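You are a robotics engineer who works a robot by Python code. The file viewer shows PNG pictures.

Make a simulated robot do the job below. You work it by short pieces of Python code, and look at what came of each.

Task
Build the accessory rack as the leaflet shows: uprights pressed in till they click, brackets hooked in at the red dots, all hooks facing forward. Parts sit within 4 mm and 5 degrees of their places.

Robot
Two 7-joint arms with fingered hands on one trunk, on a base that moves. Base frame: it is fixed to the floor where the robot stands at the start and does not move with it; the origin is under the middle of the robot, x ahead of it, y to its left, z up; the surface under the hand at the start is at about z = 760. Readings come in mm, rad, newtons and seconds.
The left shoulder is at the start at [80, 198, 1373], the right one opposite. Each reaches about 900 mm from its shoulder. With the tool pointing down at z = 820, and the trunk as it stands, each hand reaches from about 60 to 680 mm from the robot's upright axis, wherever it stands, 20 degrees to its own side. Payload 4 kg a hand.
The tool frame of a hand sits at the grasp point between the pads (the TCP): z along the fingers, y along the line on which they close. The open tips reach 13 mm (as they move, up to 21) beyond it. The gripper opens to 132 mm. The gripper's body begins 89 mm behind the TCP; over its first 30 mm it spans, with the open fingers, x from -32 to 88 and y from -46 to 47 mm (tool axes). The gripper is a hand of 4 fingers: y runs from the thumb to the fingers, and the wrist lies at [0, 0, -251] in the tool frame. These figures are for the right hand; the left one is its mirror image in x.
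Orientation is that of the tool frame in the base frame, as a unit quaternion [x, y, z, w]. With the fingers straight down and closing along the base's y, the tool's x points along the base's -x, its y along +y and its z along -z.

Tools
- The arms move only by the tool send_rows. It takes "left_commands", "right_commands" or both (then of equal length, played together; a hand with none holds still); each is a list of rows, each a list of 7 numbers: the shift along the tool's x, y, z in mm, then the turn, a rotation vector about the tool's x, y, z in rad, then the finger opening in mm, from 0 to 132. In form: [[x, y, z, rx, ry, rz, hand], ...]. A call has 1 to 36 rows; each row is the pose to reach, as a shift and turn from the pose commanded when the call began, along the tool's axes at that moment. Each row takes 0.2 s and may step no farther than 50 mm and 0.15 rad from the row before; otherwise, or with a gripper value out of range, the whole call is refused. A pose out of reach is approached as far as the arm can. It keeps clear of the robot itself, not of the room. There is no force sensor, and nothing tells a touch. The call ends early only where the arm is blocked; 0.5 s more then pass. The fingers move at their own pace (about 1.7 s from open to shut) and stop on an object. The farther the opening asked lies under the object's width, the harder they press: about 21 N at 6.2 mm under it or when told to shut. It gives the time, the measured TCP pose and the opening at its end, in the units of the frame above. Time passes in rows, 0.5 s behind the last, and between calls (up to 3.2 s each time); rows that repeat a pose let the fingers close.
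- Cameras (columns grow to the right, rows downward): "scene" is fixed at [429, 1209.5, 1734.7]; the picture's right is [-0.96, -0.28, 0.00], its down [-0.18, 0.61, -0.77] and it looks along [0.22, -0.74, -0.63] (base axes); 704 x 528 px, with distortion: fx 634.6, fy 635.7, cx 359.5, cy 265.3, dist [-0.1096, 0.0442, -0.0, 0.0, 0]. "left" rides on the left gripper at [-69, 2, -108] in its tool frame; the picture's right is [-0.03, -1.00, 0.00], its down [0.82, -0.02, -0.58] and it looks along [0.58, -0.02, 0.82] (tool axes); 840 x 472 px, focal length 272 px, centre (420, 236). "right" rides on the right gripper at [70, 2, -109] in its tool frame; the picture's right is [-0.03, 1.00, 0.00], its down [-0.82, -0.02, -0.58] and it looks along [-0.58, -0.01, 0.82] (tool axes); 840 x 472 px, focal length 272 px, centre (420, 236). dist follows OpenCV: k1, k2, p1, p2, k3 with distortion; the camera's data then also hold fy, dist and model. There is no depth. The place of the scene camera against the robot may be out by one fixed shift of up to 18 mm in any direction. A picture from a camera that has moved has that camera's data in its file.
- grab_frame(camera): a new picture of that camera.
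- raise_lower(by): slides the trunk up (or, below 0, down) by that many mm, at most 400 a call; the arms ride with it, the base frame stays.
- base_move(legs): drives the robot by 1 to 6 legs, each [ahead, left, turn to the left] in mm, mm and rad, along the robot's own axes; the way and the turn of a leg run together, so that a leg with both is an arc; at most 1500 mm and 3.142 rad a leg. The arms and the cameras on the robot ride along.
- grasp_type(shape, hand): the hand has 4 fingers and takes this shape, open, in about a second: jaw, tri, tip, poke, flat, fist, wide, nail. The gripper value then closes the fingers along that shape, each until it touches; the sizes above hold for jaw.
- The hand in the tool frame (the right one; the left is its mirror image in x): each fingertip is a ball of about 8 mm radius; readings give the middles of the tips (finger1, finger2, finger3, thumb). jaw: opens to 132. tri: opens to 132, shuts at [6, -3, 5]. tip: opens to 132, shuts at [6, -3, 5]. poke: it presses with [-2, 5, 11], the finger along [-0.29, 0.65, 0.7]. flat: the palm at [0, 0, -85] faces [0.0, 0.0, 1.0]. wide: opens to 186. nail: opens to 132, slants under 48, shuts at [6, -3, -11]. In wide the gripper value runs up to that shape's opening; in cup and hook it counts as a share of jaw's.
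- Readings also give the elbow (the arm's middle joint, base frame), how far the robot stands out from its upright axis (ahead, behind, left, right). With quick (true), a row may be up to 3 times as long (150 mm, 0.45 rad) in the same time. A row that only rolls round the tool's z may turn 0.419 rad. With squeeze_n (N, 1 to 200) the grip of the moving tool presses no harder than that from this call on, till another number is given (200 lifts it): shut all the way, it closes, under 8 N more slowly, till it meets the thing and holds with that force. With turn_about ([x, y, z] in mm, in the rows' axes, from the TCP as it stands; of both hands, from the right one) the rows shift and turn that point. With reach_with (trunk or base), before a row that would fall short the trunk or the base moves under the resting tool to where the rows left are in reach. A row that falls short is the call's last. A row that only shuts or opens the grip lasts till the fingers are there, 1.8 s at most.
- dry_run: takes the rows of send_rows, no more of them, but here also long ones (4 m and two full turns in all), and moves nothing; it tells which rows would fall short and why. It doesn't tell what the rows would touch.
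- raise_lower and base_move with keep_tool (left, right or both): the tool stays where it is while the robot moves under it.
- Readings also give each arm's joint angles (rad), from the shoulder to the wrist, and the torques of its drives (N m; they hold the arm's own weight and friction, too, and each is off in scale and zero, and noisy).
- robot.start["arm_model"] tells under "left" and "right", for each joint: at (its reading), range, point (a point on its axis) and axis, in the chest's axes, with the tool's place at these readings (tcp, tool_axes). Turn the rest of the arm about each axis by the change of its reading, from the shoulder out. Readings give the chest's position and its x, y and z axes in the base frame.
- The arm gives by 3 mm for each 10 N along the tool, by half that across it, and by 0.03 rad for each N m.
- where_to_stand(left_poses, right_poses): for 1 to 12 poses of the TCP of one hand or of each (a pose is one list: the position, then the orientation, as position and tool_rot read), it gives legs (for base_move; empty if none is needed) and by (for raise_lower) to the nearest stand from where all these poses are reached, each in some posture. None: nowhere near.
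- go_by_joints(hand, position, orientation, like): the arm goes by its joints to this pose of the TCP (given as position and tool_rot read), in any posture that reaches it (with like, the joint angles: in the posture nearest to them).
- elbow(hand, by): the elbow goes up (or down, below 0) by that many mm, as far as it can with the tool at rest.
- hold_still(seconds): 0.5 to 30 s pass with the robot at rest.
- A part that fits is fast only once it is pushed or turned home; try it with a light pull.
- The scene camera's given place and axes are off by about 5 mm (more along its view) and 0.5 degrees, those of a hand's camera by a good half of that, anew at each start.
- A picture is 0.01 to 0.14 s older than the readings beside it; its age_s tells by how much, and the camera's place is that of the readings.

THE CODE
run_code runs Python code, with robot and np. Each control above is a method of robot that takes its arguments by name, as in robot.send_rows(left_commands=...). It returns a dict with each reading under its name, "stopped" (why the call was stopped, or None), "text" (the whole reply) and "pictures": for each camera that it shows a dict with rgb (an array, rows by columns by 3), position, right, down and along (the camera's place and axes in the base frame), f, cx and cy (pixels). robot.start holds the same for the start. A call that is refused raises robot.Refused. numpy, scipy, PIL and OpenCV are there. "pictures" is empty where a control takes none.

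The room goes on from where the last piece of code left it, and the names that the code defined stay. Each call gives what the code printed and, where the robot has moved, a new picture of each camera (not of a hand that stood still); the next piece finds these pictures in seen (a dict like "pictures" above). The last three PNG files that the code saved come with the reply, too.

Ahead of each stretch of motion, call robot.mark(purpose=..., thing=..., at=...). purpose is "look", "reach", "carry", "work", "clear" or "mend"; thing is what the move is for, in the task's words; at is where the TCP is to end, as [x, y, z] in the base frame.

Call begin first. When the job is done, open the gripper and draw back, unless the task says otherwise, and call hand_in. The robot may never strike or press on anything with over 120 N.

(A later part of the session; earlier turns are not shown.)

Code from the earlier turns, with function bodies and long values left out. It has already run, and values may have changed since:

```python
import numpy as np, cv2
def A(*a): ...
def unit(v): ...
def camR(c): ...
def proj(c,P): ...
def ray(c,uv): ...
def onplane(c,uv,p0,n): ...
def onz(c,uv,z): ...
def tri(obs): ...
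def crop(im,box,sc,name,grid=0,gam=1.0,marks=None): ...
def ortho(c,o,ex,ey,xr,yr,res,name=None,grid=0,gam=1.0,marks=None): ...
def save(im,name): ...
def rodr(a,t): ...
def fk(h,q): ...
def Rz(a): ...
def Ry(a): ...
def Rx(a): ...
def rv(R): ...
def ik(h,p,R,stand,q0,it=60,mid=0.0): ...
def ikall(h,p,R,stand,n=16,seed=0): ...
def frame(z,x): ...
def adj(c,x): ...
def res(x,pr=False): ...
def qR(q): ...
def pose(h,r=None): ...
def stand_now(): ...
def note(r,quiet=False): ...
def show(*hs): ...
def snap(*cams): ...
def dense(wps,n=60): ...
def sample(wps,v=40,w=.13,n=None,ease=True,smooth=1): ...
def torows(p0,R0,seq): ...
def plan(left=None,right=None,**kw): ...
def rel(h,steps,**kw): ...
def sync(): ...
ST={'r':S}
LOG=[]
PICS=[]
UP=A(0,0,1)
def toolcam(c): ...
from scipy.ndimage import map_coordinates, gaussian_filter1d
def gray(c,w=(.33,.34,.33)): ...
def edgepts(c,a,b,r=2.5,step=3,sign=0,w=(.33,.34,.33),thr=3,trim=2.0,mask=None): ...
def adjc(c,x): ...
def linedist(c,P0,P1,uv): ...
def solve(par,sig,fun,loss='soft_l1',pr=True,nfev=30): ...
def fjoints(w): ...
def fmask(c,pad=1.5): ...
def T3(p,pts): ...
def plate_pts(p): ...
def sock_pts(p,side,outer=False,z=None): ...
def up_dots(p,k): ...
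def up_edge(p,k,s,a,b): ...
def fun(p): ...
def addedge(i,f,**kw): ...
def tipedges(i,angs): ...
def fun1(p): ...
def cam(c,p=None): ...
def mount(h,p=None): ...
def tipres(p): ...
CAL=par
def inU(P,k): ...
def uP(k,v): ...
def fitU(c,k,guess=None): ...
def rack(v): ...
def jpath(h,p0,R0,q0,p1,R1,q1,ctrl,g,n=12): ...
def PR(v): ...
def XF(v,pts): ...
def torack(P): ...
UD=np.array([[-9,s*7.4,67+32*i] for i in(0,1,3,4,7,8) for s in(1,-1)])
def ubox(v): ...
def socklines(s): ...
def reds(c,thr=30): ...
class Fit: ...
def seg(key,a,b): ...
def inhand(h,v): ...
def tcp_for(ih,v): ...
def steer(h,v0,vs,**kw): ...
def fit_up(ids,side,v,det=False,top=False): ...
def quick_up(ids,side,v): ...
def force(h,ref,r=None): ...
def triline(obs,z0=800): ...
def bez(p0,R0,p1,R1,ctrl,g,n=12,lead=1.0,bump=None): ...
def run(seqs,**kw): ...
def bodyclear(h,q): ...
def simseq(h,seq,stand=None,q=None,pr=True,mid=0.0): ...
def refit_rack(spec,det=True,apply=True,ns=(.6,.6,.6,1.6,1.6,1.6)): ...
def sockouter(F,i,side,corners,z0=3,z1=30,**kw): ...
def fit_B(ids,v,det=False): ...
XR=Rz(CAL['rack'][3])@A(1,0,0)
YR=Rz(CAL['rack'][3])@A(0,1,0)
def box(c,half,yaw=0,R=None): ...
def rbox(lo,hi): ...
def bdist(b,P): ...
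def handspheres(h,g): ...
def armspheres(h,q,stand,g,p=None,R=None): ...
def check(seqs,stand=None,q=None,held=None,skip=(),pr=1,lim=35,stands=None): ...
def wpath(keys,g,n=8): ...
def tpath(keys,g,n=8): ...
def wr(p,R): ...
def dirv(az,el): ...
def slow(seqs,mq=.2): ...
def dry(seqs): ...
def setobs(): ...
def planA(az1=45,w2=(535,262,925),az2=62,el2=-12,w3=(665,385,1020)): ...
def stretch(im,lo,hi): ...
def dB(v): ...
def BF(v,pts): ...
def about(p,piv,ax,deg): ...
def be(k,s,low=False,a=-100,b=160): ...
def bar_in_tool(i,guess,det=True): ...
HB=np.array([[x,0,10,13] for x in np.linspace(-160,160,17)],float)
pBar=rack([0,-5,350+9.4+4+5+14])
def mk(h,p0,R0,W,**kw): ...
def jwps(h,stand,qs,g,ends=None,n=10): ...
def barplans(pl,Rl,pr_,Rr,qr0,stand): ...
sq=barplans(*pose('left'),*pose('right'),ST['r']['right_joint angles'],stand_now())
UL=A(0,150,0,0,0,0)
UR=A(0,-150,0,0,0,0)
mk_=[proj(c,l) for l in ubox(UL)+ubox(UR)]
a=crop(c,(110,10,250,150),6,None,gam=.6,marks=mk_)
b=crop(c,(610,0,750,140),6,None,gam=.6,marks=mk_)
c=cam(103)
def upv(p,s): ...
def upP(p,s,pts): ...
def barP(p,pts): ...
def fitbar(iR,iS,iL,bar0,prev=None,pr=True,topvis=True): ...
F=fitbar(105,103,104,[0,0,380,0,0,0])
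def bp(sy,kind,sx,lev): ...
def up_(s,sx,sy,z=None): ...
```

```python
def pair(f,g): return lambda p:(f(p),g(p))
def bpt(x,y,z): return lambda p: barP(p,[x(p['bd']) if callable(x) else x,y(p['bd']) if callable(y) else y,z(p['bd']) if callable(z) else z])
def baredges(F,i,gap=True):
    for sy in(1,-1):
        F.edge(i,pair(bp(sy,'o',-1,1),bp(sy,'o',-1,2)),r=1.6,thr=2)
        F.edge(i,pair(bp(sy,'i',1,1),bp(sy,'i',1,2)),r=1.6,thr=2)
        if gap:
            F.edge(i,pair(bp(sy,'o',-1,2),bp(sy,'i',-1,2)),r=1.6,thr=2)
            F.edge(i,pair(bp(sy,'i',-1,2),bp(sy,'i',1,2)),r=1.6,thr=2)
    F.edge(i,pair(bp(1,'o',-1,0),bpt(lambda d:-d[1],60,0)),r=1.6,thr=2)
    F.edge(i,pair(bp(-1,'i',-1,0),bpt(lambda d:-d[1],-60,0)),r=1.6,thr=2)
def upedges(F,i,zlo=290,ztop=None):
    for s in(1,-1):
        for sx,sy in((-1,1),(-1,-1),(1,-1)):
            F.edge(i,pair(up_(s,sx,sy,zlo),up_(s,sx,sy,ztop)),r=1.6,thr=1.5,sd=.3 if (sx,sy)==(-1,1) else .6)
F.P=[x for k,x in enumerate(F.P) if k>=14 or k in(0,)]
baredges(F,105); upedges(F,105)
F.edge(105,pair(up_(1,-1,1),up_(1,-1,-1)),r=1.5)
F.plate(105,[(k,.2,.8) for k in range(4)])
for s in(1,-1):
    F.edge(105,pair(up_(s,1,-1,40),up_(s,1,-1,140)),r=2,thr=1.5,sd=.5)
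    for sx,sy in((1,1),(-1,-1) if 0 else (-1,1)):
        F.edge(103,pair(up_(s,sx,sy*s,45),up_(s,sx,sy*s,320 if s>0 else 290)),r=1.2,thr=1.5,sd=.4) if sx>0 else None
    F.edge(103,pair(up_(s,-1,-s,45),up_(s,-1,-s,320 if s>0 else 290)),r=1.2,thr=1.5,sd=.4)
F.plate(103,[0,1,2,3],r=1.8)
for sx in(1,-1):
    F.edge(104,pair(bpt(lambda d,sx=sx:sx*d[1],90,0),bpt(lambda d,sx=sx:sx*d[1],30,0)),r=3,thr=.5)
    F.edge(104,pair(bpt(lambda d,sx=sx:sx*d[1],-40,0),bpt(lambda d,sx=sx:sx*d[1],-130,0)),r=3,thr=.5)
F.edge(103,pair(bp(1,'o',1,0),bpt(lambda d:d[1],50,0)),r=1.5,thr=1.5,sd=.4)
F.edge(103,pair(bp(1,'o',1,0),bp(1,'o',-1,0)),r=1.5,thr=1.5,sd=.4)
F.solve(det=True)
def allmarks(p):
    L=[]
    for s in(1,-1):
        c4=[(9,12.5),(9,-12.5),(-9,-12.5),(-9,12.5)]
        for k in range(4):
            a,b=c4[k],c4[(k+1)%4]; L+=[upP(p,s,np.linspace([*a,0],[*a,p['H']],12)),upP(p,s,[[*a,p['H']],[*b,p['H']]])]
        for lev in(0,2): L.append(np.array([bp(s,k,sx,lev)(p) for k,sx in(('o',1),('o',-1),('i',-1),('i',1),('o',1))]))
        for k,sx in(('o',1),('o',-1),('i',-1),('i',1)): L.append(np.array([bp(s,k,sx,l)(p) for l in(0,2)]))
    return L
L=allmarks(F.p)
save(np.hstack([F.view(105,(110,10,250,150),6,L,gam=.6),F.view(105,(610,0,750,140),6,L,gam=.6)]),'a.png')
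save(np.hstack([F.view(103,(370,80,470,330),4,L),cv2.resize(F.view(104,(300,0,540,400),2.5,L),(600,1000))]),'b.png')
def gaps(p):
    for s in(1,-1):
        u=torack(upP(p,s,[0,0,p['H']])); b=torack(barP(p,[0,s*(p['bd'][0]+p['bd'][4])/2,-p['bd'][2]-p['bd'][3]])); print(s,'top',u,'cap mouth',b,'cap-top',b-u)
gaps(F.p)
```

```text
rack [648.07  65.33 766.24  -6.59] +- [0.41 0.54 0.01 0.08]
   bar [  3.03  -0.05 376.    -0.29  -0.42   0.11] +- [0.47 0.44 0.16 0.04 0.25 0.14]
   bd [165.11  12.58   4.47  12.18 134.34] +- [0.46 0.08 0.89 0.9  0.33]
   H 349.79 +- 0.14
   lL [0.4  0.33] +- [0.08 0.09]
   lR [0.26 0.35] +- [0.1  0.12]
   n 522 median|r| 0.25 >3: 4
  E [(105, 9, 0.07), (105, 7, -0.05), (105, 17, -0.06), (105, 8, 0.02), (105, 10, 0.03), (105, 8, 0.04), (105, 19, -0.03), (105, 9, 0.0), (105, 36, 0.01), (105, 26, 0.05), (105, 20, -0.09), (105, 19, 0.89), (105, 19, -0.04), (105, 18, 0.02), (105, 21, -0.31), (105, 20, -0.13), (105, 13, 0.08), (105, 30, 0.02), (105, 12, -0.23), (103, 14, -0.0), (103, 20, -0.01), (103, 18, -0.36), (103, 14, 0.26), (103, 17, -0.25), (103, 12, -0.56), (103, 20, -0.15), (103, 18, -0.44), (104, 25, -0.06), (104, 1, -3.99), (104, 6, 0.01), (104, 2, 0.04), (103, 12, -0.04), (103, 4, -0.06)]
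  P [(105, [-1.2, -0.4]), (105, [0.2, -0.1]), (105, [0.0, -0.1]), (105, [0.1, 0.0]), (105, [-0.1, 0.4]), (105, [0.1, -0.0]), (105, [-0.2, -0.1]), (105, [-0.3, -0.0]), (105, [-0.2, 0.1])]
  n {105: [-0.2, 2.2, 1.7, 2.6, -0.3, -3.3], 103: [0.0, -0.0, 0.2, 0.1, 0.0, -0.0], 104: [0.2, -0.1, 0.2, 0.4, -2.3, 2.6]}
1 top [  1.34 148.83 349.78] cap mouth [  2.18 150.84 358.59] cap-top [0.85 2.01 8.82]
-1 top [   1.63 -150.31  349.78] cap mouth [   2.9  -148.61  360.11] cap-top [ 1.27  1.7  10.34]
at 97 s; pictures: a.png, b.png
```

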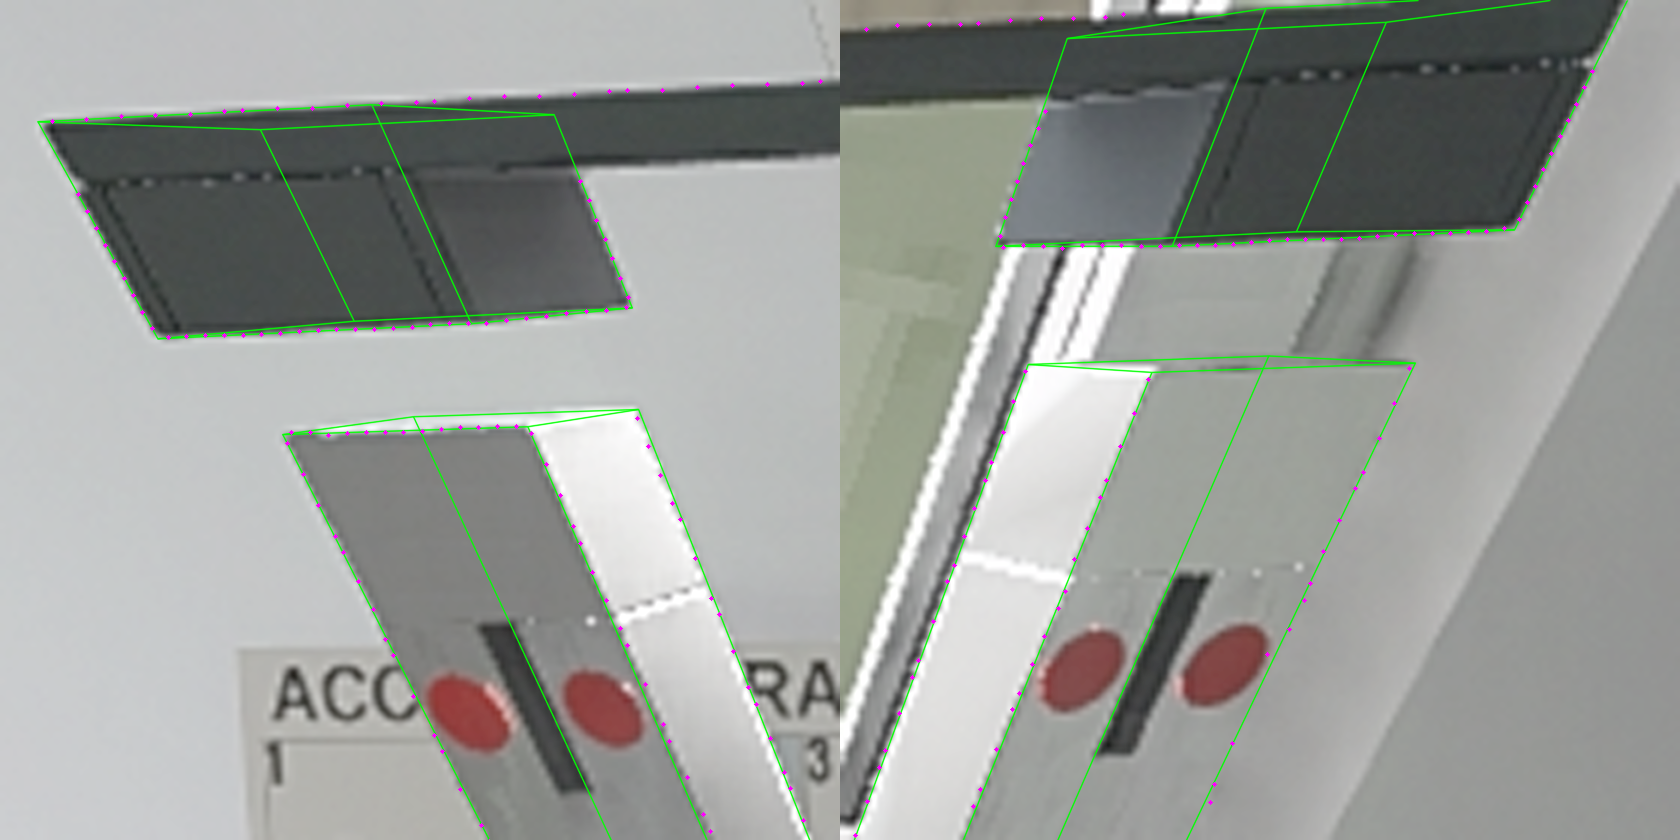

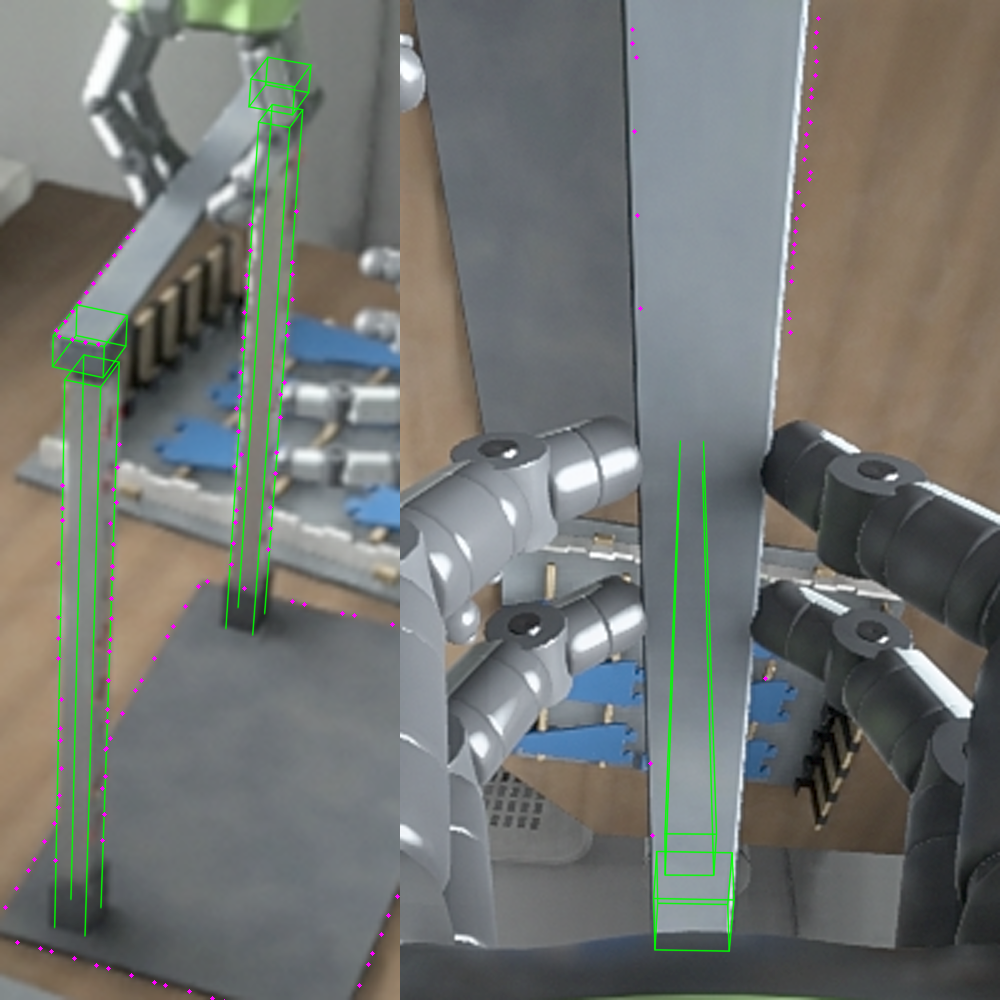

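```python
PB=dict(F.p)
robot.mark(purpose='carry',thing='top bar',at=[648,57.5,1139])
d=-1.0*XR-1.85*YR; w=XR*0.29+UP*(-0.08)+YR*.4
rel('left',[(d-3*UP,w,0),(d-6*UP,w,0),(d-7.5*UP,w,0)])
cs=snap('scene','left','right')
def refitbar(iR,iS,prev,bar0,gap=True,zlo=290,ztop=None,view=True):
    par={k:prev[k] for k in('bd','H','lL','lR','rack')}; par['bar']=A(bar0); par['right']=CAL['right']+prev['n105'] if 'n105' in prev else prev['right']
    F=Fit([iR],par,dict(bar=A(5,5,5,3,.3,3),lL=.15,lR=.15),ns=(.8,.8,.8,2,2,2))
    for it in range(2):
        F.E=[];F.P=[]
        for s in(1,-1): F.dots(iR,lambda p,s=s:upP(p,s,UD),maxd=6)
        baredges(F,iR,gap); upedges(F,iR,zlo,ztop)
        F.solve(pr=it,det=it)
    gaps(F.p); L=allmarks(F.p)
    save(np.hstack([F.view(iR,(110,20,250,160),6,L,gam=.6),F.view(iR,(610,5,750,145),6,L,gam=.6)]),'a.png')
    save(np.hstack([crop(PICS[iR],(110,20,250,160),6,None,gam=.6),crop(PICS[iR],(610,5,750,145),6,None,gam=.6)]),'b.png')
    return F
F2=refitbar(108,106,PB,PB['bar']+A(-1,-1.85,-7.5,.29,.4,-.08))
```

```text
left p [ 647.9   55.2 1138.8] err [ 1.15 -2.14 -2.34] rot deg [-0.32 -0.04  0.05] w 21.5
pic 106 scene
pic 107 left
pic 108 right
   lL [0.43 0.3 ] +- [0.09 0.11]
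   lR [0.16 0.32] +- [0.09 0.11]
   bar [  2.9   -3.69 368.62  -0.36  -0.07   0.85] +- [0.51 0.56 0.15 0.05 0.24 0.19]
   n 218 median|r| 0.21 >3: 3
  E [(108, 9, 0.05), (108, 7, 0.03), (108, 3, 0.25), (108, 8, -0.04), (108, 18, -0.18), (108, 9, 0.01), (108, 1, 0.05), (108, 30, 0.09), (108, 20, -0.03), (108, 19, 0.85), (108, 19, -0.02), (108, 18, -0.05), (108, 21, -0.31), (108, 20, -0.1)]
  P [(108, [0.6, -0.2]), (108, [0.0, 0.0]), (108, [0.0, -0.1]), (108, [-0.1, 0.1]), (108, [-0.3, -0.1]), (108, [-0.2, -0.0]), (108, [0.4, -0.0]), (108, [-0.3, -0.0])]
  n {108: [-0.1, -0.2, 0.0, 0.3, -0.3, -0.2]}
1 top [  1.15 148.59 349.77] cap mouth [  0.02 147.16 351.02] cap-top [-1.13 -1.43  1.24]
-1 top [   1.42 -149.76  349.78] cap mouth [   4.61 -152.25  352.93] cap-top [ 3.19 -2.49  3.15]
at 98 s; pictures: scene, right, left, a.png, b.png
```

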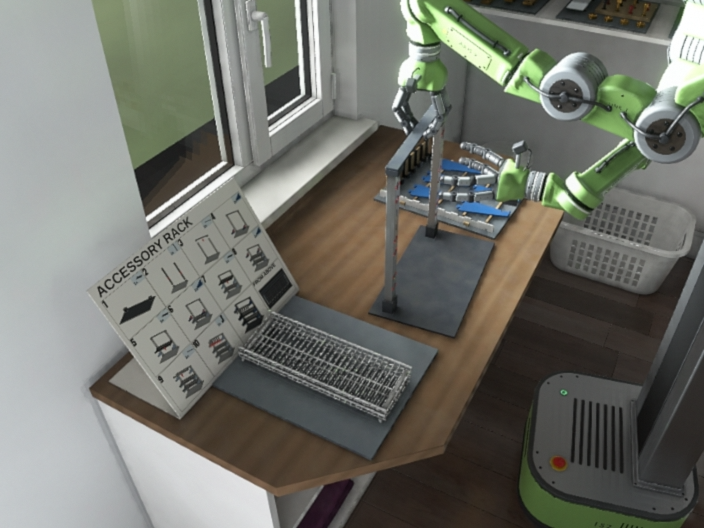

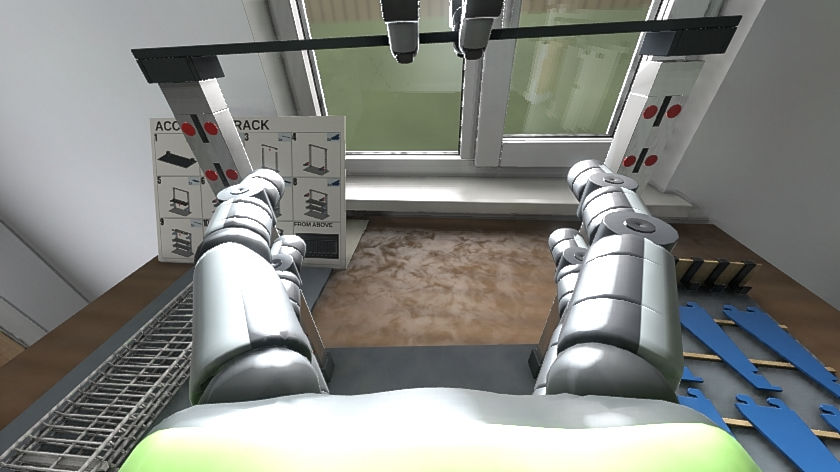

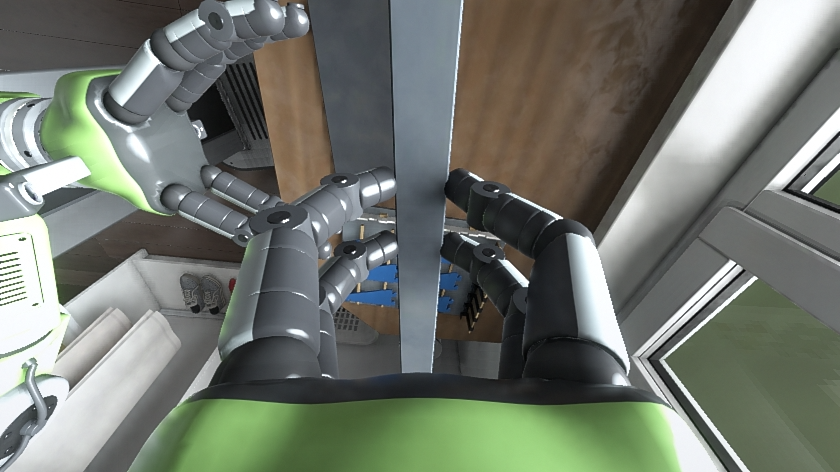

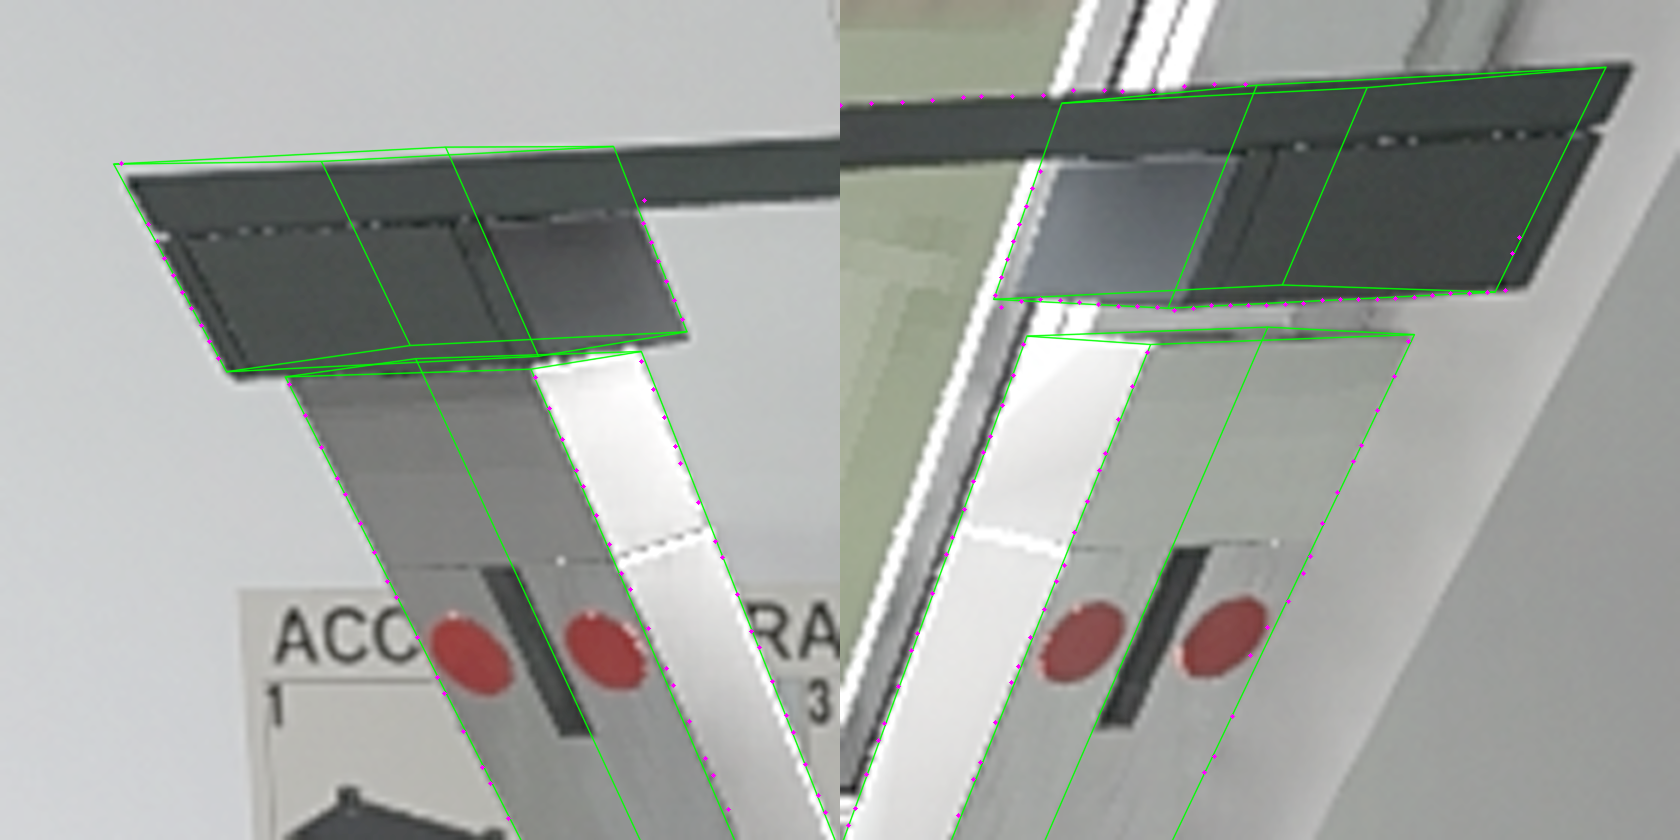

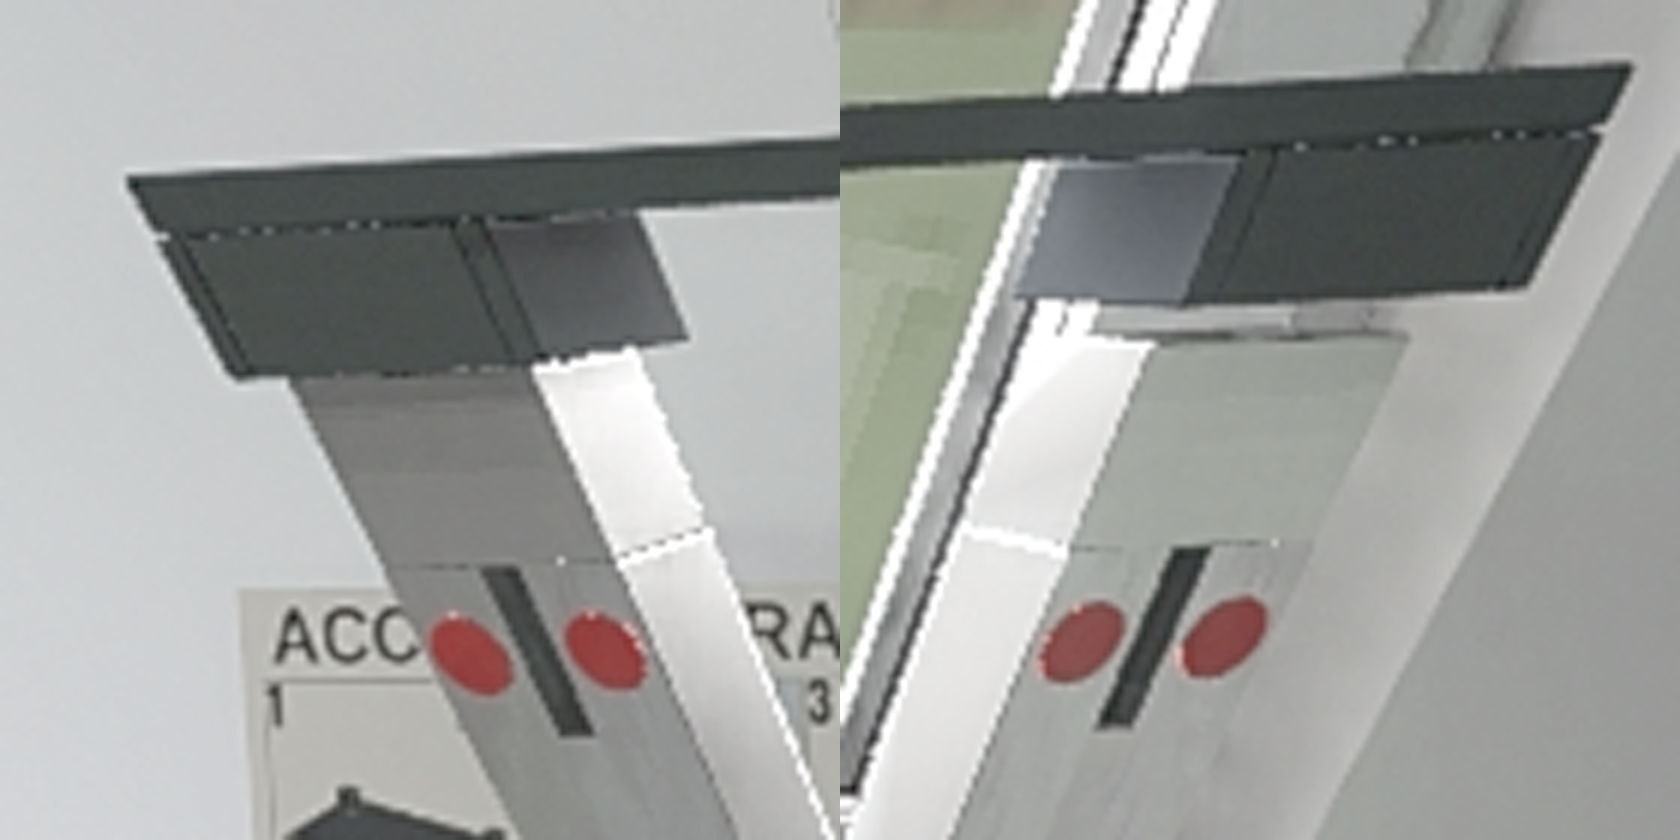

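```python
def cornerfit(iR,prev,pts):
    par={k:prev[k] for k in('bd','H','lL','lR','rack','bar')}; par['right']=CAL['right']+prev['n105']
    F=Fit([iR],par,dict(bar=A(8,8,20,3,.3,3)),ns=(.3,.3,.3,1,1,1))
    for s in(1,-1): F.dots(iR,lambda p,s=s:upP(p,s,UD),maxd=6)
    for k,uv in pts: F.pt(iR,bp(*k),uv,2)
    F.solve(pr=False); return F.p['bar']
b0=cornerfit(108,PB,[((1,'o',-1,0),(130.7,49.1)),((1,'o',-1,2),(148.7,82.7)),((1,'i',1,2),(224.4,76.1)),((-1,'o',-1,0),(741.9,15.1)),((-1,'o',-1,2),(723.6,52.9)),((-1,'i',-1,2),(666.9,55.2)),((-1,'i',1,2),(638.6,54.2))]); print(b0)
F2=refitbar(108,106,PB,b0)
print(LOG[-2]['left_joint angles'],LOG[-1]['left_joint angles'])
```

```text
[  1.61  -3.22 368.46  -0.57  -0.41   0.02]
   lL [0.43 0.3 ] +- [0.09 0.11]
   lR [0.17 0.32] +- [0.09 0.11]
   bar [  1.29  -3.47 368.29  -0.55  -0.18   0.17] +- [0.51 0.53 0.13 0.05 0.2  0.15]
   n 285 median|r| 0.19 >3: 0
  E [(108, 9, 0.05), (108, 7, -0.03), (108, 17, -0.0), (108, 8, -0.02), (108, 10, -0.01), (108, 8, -0.07), (108, 18, 0.06), (108, 9, -0.14), (108, 36, 0.01), (108, 30, 0.1), (108, 20, -0.04), (108, 19, 0.85), (108, 19, -0.02), (108, 18, -0.06), (108, 21, -0.32), (108, 20, -0.1)]
  P [(108, [0.6, -0.1]), (108, [0.0, 0.0]), (108, [0.0, -0.1]), (108, [-0.1, 0.1]), (108, [-0.3, -0.1]), (108, [-0.2, -0.0]), (108, [0.4, -0.0]), (108, [-0.3, -0.0])]
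  n {108: [-0.1, -0.1, 0.0, -0.1, -0.2, -0.2]}
1 top [  1.15 148.6  349.77] cap mouth [  0.22 147.34 350.22] cap-top [-0.94 -1.26  0.45]
-1 top [   1.42 -149.77  349.78] cap mouth [   1.26 -152.1   353.07] cap-top [-0.16 -2.33  3.29]
[-0.297, 0.463, 1.052, 0.49, 2.016, 2.665, -0.942] [-0.3, 0.459, 1.031, 0.503, 2.03, 2.658, -0.93]
at 98 s; pictures: a.png, b.png
```

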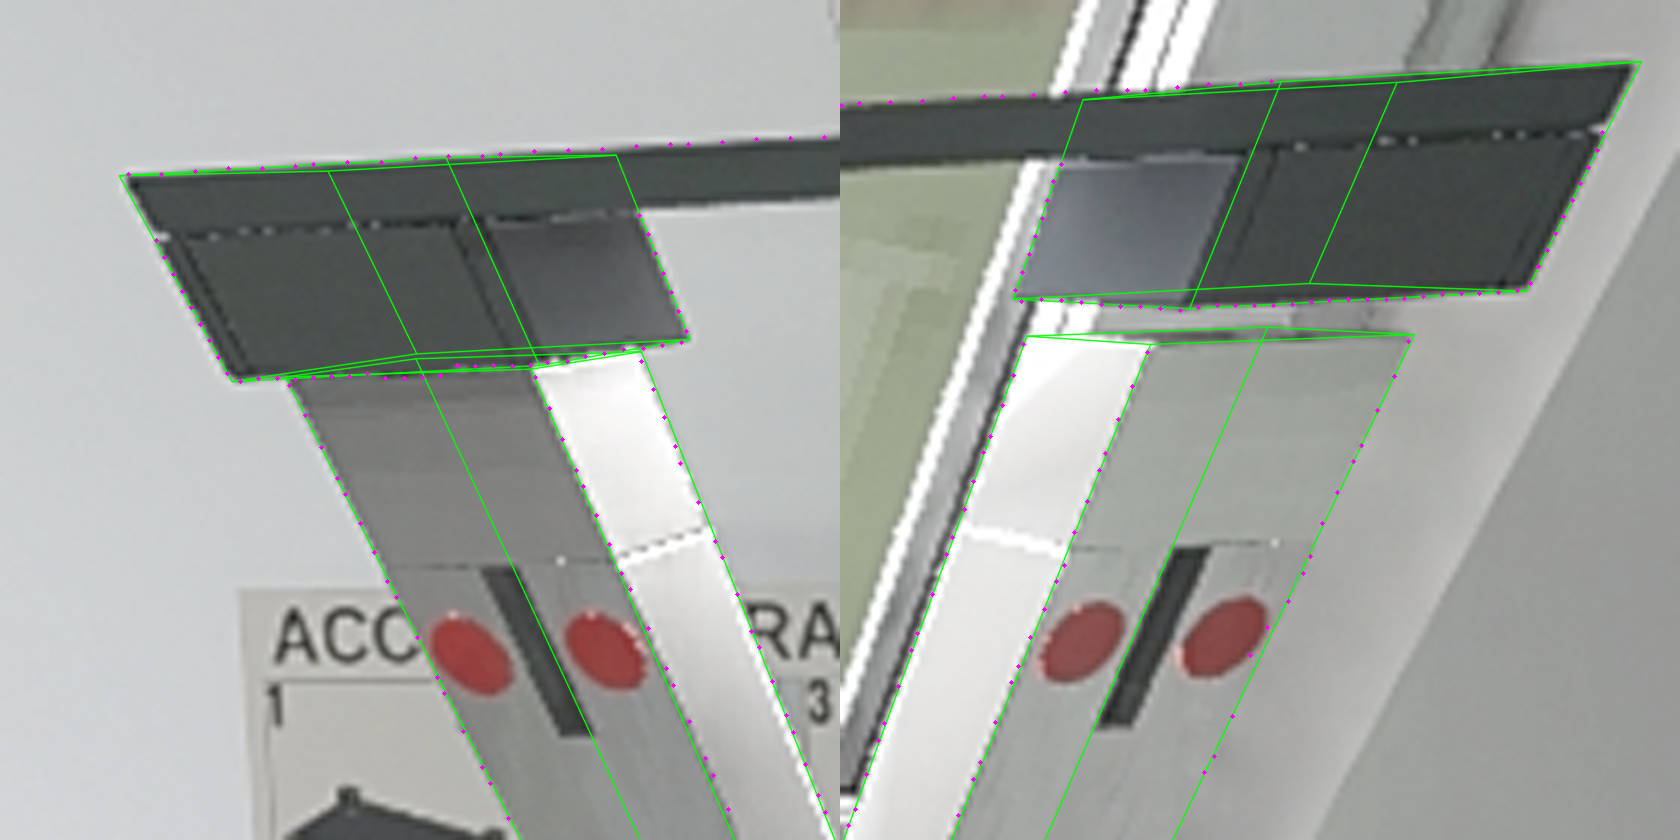

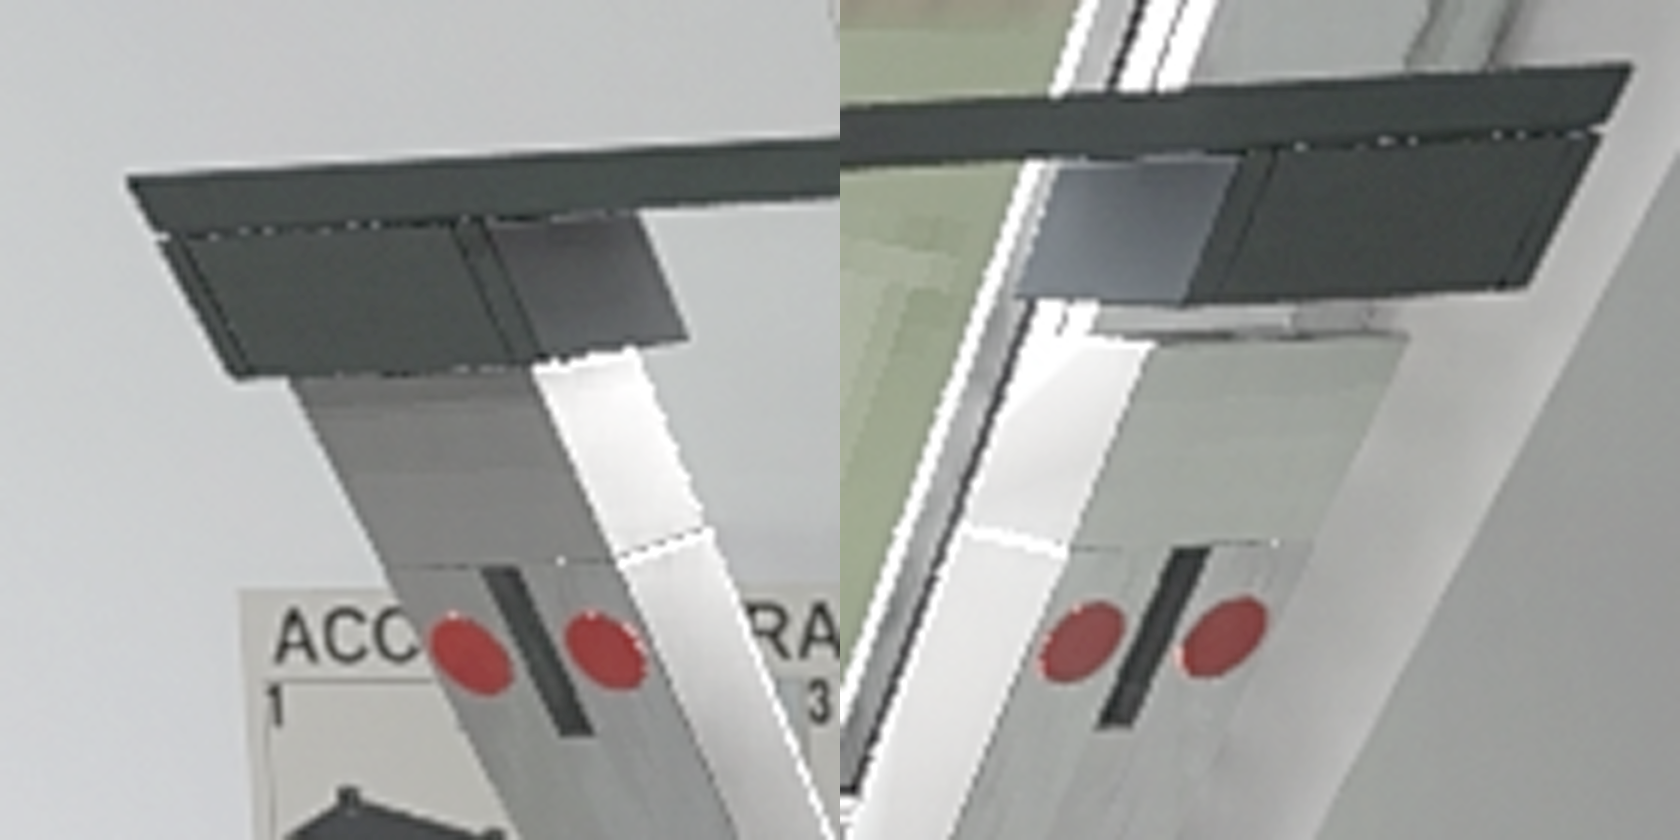

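```python
def jac(h,q=None):
    q=np.array(ST['r'][h+'_joint angles'] if q is None else q); t,T,pts,ax=fk(h,q); C=Rz(stand_now()[2]); return np.vstack([C@np.cross(ax,t-pts).T,C@ax.T*57.3])
J=jac('left'); print(np.round(J/100,2))
for k in(-3,-2,-1): print(LOG[k]['left_joint angles'],LOG[k]['left_position'],LOG[k]['left_joint torques'],LOG[k]['chest position'])
Wm=np.diag([1,1,1,4,4,4])
print('cmd dq',np.round(np.linalg.pinv(Wm@J)@(Wm@np.r_[d-7.5*UP,w]),4))
print('need dq',np.round(np.linalg.pinv(Wm@J)@(Wm@np.r_[.5*XR+1.8*YR,XR*.55]),4))
for e in ([1.14,.44,-1.94,.22,-.42,-.03],[1.15,-2.14,-2.34,-.32,-.04,.05]): print('err dq',np.round(np.linalg.pinv(Wm@J)@(Wm@A(e)),4))
```

```text
[[ 1.58  2.74  1.3   1.52 -0.67 -1.49  0.  ]
 [ 5.13 -0.84 -0.4  -0.47 -2.19 -1.58  0.  ]
 [ 0.    5.37  4.62  2.92  0.    0.   -0.  ]
 [-0.   -0.17 -0.17 -0.17 -0.5  -0.36  0.  ]
 [ 0.   -0.55 -0.55 -0.55  0.15  0.34 -0.  ]
 [ 0.57 -0.   -0.   -0.   -0.24  0.29  0.57]]
[0.45, 0.236, 0.367, 1.072, 2.445, 2.066, 0.208] [555.1, 418.7, 888.4] [-0.83, 14.23, 9.63, 6.38, 0.14, -0.06, 0.05] [53.8, 14.6, 1424.2]
[-0.297, 0.463, 1.052, 0.49, 2.016, 2.665, -0.942] [649.1, 59.5, 1146.7] [-0.65, 17.56, 11.42, 6.42, 0.03, -0.06, 0.03] [55.2, 15.8, 1426.6]
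[-0.3, 0.459, 1.031, 0.503, 2.03, 2.658, -0.93] [647.9, 55.2, 1138.8] [-0.5, 17.78, 11.28, 6.55, 0.06, -0.09, 0.08] [55.2, 16.0, 1426.6]
cmd dq [-0.01 -0.   -0.02  0.01  0.01 -0.01  0.01]
need dq [-0.    0.    0.   -0.01 -0.01 -0.   -0.  ]
err dq [-0.   -0.   -0.01  0.01  0.   -0.01  0.01]
err dq [-0.    0.   -0.02  0.01  0.01 -0.01  0.01]
at 98 s; pictures: none, as the robot has not moved
```

```python
d=.5*XR+1.9*YR+.3*UP; w=XR*0.5+UP*(-0.12)
rel('left',[(d,w,0)])
cs=snap('right')
def autobar(i,prev,b0,span=(2,2.5,1.5,.5),**kw):
    # multi-start on the silhouette
    best=None; par={k:prev[k] for k in('bd','H','lL','lR','rack')}; par['right']=CAL['right']+prev['n105']; g=gray(PICS[i]); c=cam(i,{**CAL,**par})
    E=[]
    for sy in(1,-1):
        E+=[(bp(sy,'o',-1,0),bp(sy,'o',-1,2),sy),(bp(sy,'i',1,1),bp(sy,'i',1,2),-sy)]
    E+=[(bp(1,'o',-1,0),bp(1,'i',-1,0),-1),(bp(-1,'o',-1,0),bp(-1,'i',-1,0),1)]
    from scipy.optimize import minimize
    def sc(x):
        par['bar']=A(x[0],x[1],x[2],x[3],b0[4],x[4]); t=0
        for f,h,sg in E:
            a,b=proj(c,f(par)),proj(c,h(par)); u=unit(b-a); n=A(-u[1],u[0])*sg; P=a+(b-a)*np.linspace(.1,.9,9)[:,None]
            v=lambda Q:map_coordinates(g,[Q[:,1],Q[:,0]],order=1,mode='nearest'); i_,o_=v(P-n*1.2),v(P+n*1.2); t+=np.mean(np.minimum(o_,150)-np.minimum(i_,150))
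        return -t
    rs=np.random.RandomState(0); x0=A(b0[0],b0[1],b0[2],b0[3],b0[5]); S=A(*span,.3); X=[x0+S*rs.uniform(-1,1,5) for _ in range(600)]; X.sort(key=sc)
    o=min((minimize(sc,x,method='Nelder-Mead',options=dict(maxfev=250,initial_simplex=np.vstack([x,x+np.diag(S*.2)]))) for x in X[:3]),key=lambda o:o.fun); x=o.x; print('start',x,round(o.fun))
    return refitbar(i,None,prev,A(x[0],x[1],x[2],x[3],b0[4],x[4]),**kw)
F2=autobar(cs['id'],PB,F2.p['bar']+A(.5,1.9,.3,.4,0,-.1))
```

```text
left p [ 647.    57.5 1138.9] err [-0.46 -1.67 -2.54] rot deg [-0.18 -0.34  0.17] w 21.5
pic 109 right
start [  1.32  -1.77 368.37   0.08   0.2 ] -588
   lL [0.43 0.31] +- [0.09 0.11]
   lR [0.15 0.31] +- [0.09 0.11]
   bar [  1.43  -1.88 368.36   0.11  -0.08   0.26] +- [0.51 0.52 0.14 0.05 0.19 0.15]
   n 285 median|r| 0.18 >3: 0
  E [(109, 9, 0.02), (109, 8, -0.0), (109, 17, -0.07), (109, 8, -0.0), (109, 10, -0.03), (109, 8, 0.0), (109, 18, -0.0), (109, 8, 0.02), (109, 36, 0.05), (109, 30, -0.02), (109, 20, 0.01), (109, 19, 0.86), (109, 19, 0.01), (109, 18, -0.0), (109, 21, -0.29), (109, 20, -0.03)]
  P [(109, [0.5, -0.2]), (109, [0.1, 0.0]), (109, [0.3, -0.1]), (109, [-0.2, 0.1]), (109, [-0.5, 0.2]), (109, [-0.0, -0.3]), (109, [0.1, 0.0]), (109, [-0.2, -0.2])]
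  n {109: [-0.0, -0.1, 0.1, 0.1, 0.0, -0.3]}
1 top [  1.19 148.61 349.77] cap mouth [  0.08 149.12 352.01] cap-top [-1.11  0.51  2.23]
-1 top [   1.37 -149.7   349.78] cap mouth [   1.61 -150.33  351.42] cap-top [ 0.25 -0.63  1.64]
at 98 s; pictures: scene, a.png, b.png
```

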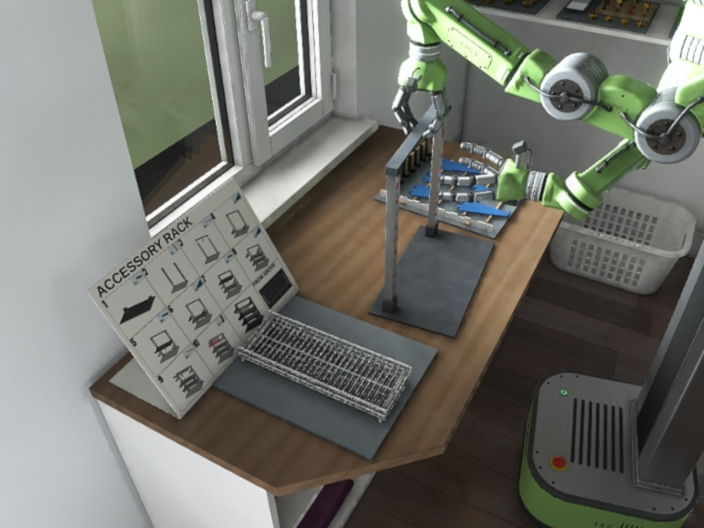

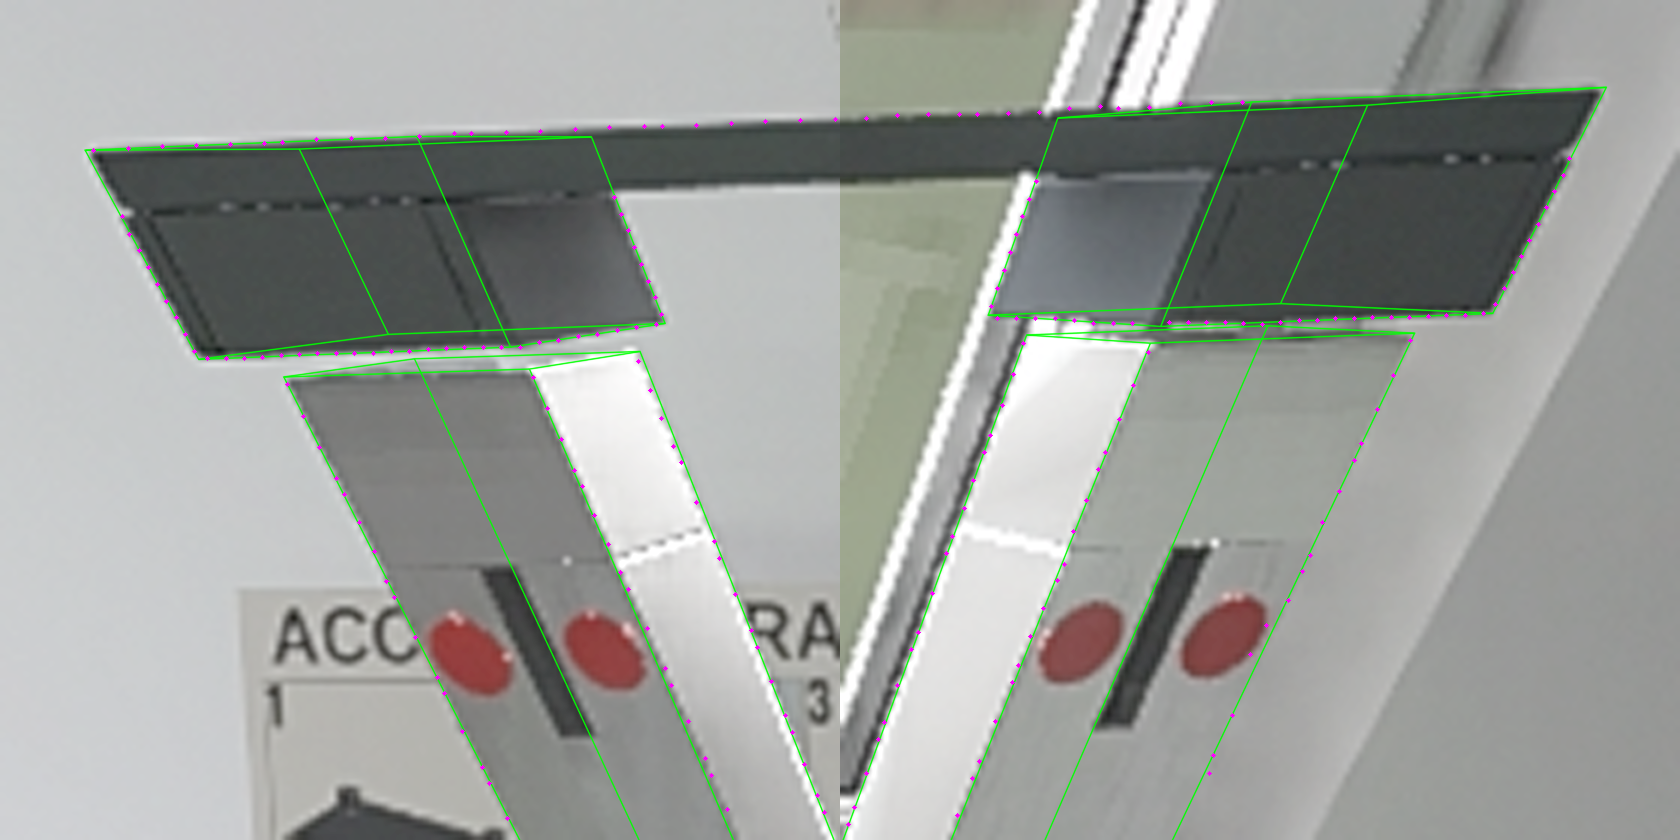

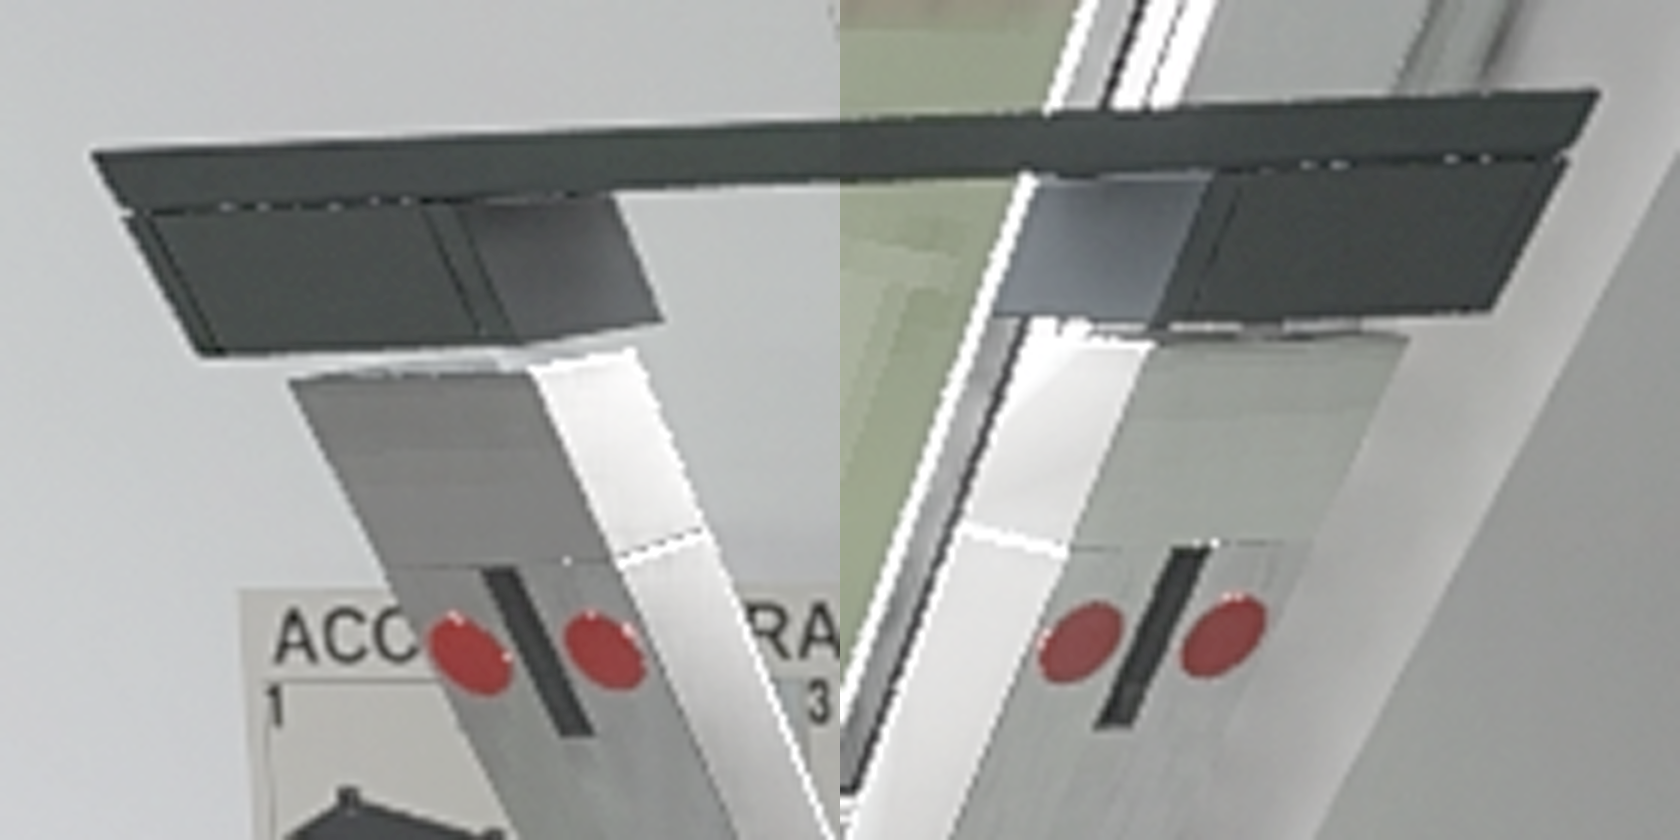

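```python
cs=snap('right')
F2=refitbar(cs['id'],None,PB,F2.p['bar'])
print(cs['position'],PICS[109]['position'],cs.get('age_s'))
```

```text
pic 110 right
   lL [0.43 0.31] +- [0.09 0.11]
   lR [0.16 0.32] +- [0.09 0.11]
   bar [  1.41  -1.91 368.36   0.11  -0.05   0.28] +- [0.51 0.52 0.14 0.05 0.19 0.15]
   n 284 median|r| 0.18 >3: 0
  E [(110, 9, 0.01), (110, 8, 0.01), (110, 17, -0.07), (110, 8, -0.01), (110, 10, -0.02), (110, 8, -0.01), (110, 18, -0.02), (110, 8, 0.03), (110, 36, 0.05), (110, 30, -0.02), (110, 20, 0.01), (110, 19, 0.86), (110, 19, 0.01), (110, 17, -0.04), (110, 21, -0.28), (110, 20, -0.01)]
  P [(110, [0.5, -0.2]), (110, [0.1, 0.0]), (110, [0.3, -0.1]), (110, [-0.2, 0.1]), (110, [-0.4, 0.1]), (110, [-0.0, -0.2]), (110, [0.1, 0.0]), (110, [-0.2, -0.2])]
  n {110: [-0.1, -0.1, 0.1, 0.2, -0.0, -0.4]}
1 top [  1.19 148.64 349.77] cap mouth [  0.02 149.09 352.01] cap-top [-1.17  0.45  2.23]
-1 top [   1.4  -149.72  349.78] cap mouth [   1.63 -150.36  351.42] cap-top [ 0.23 -0.64  1.64]
[ 456.8   86.1 1132.5] [ 456.8   86.1 1132.5] 0.038
at 98 s; pictures: a.png, b.png
```

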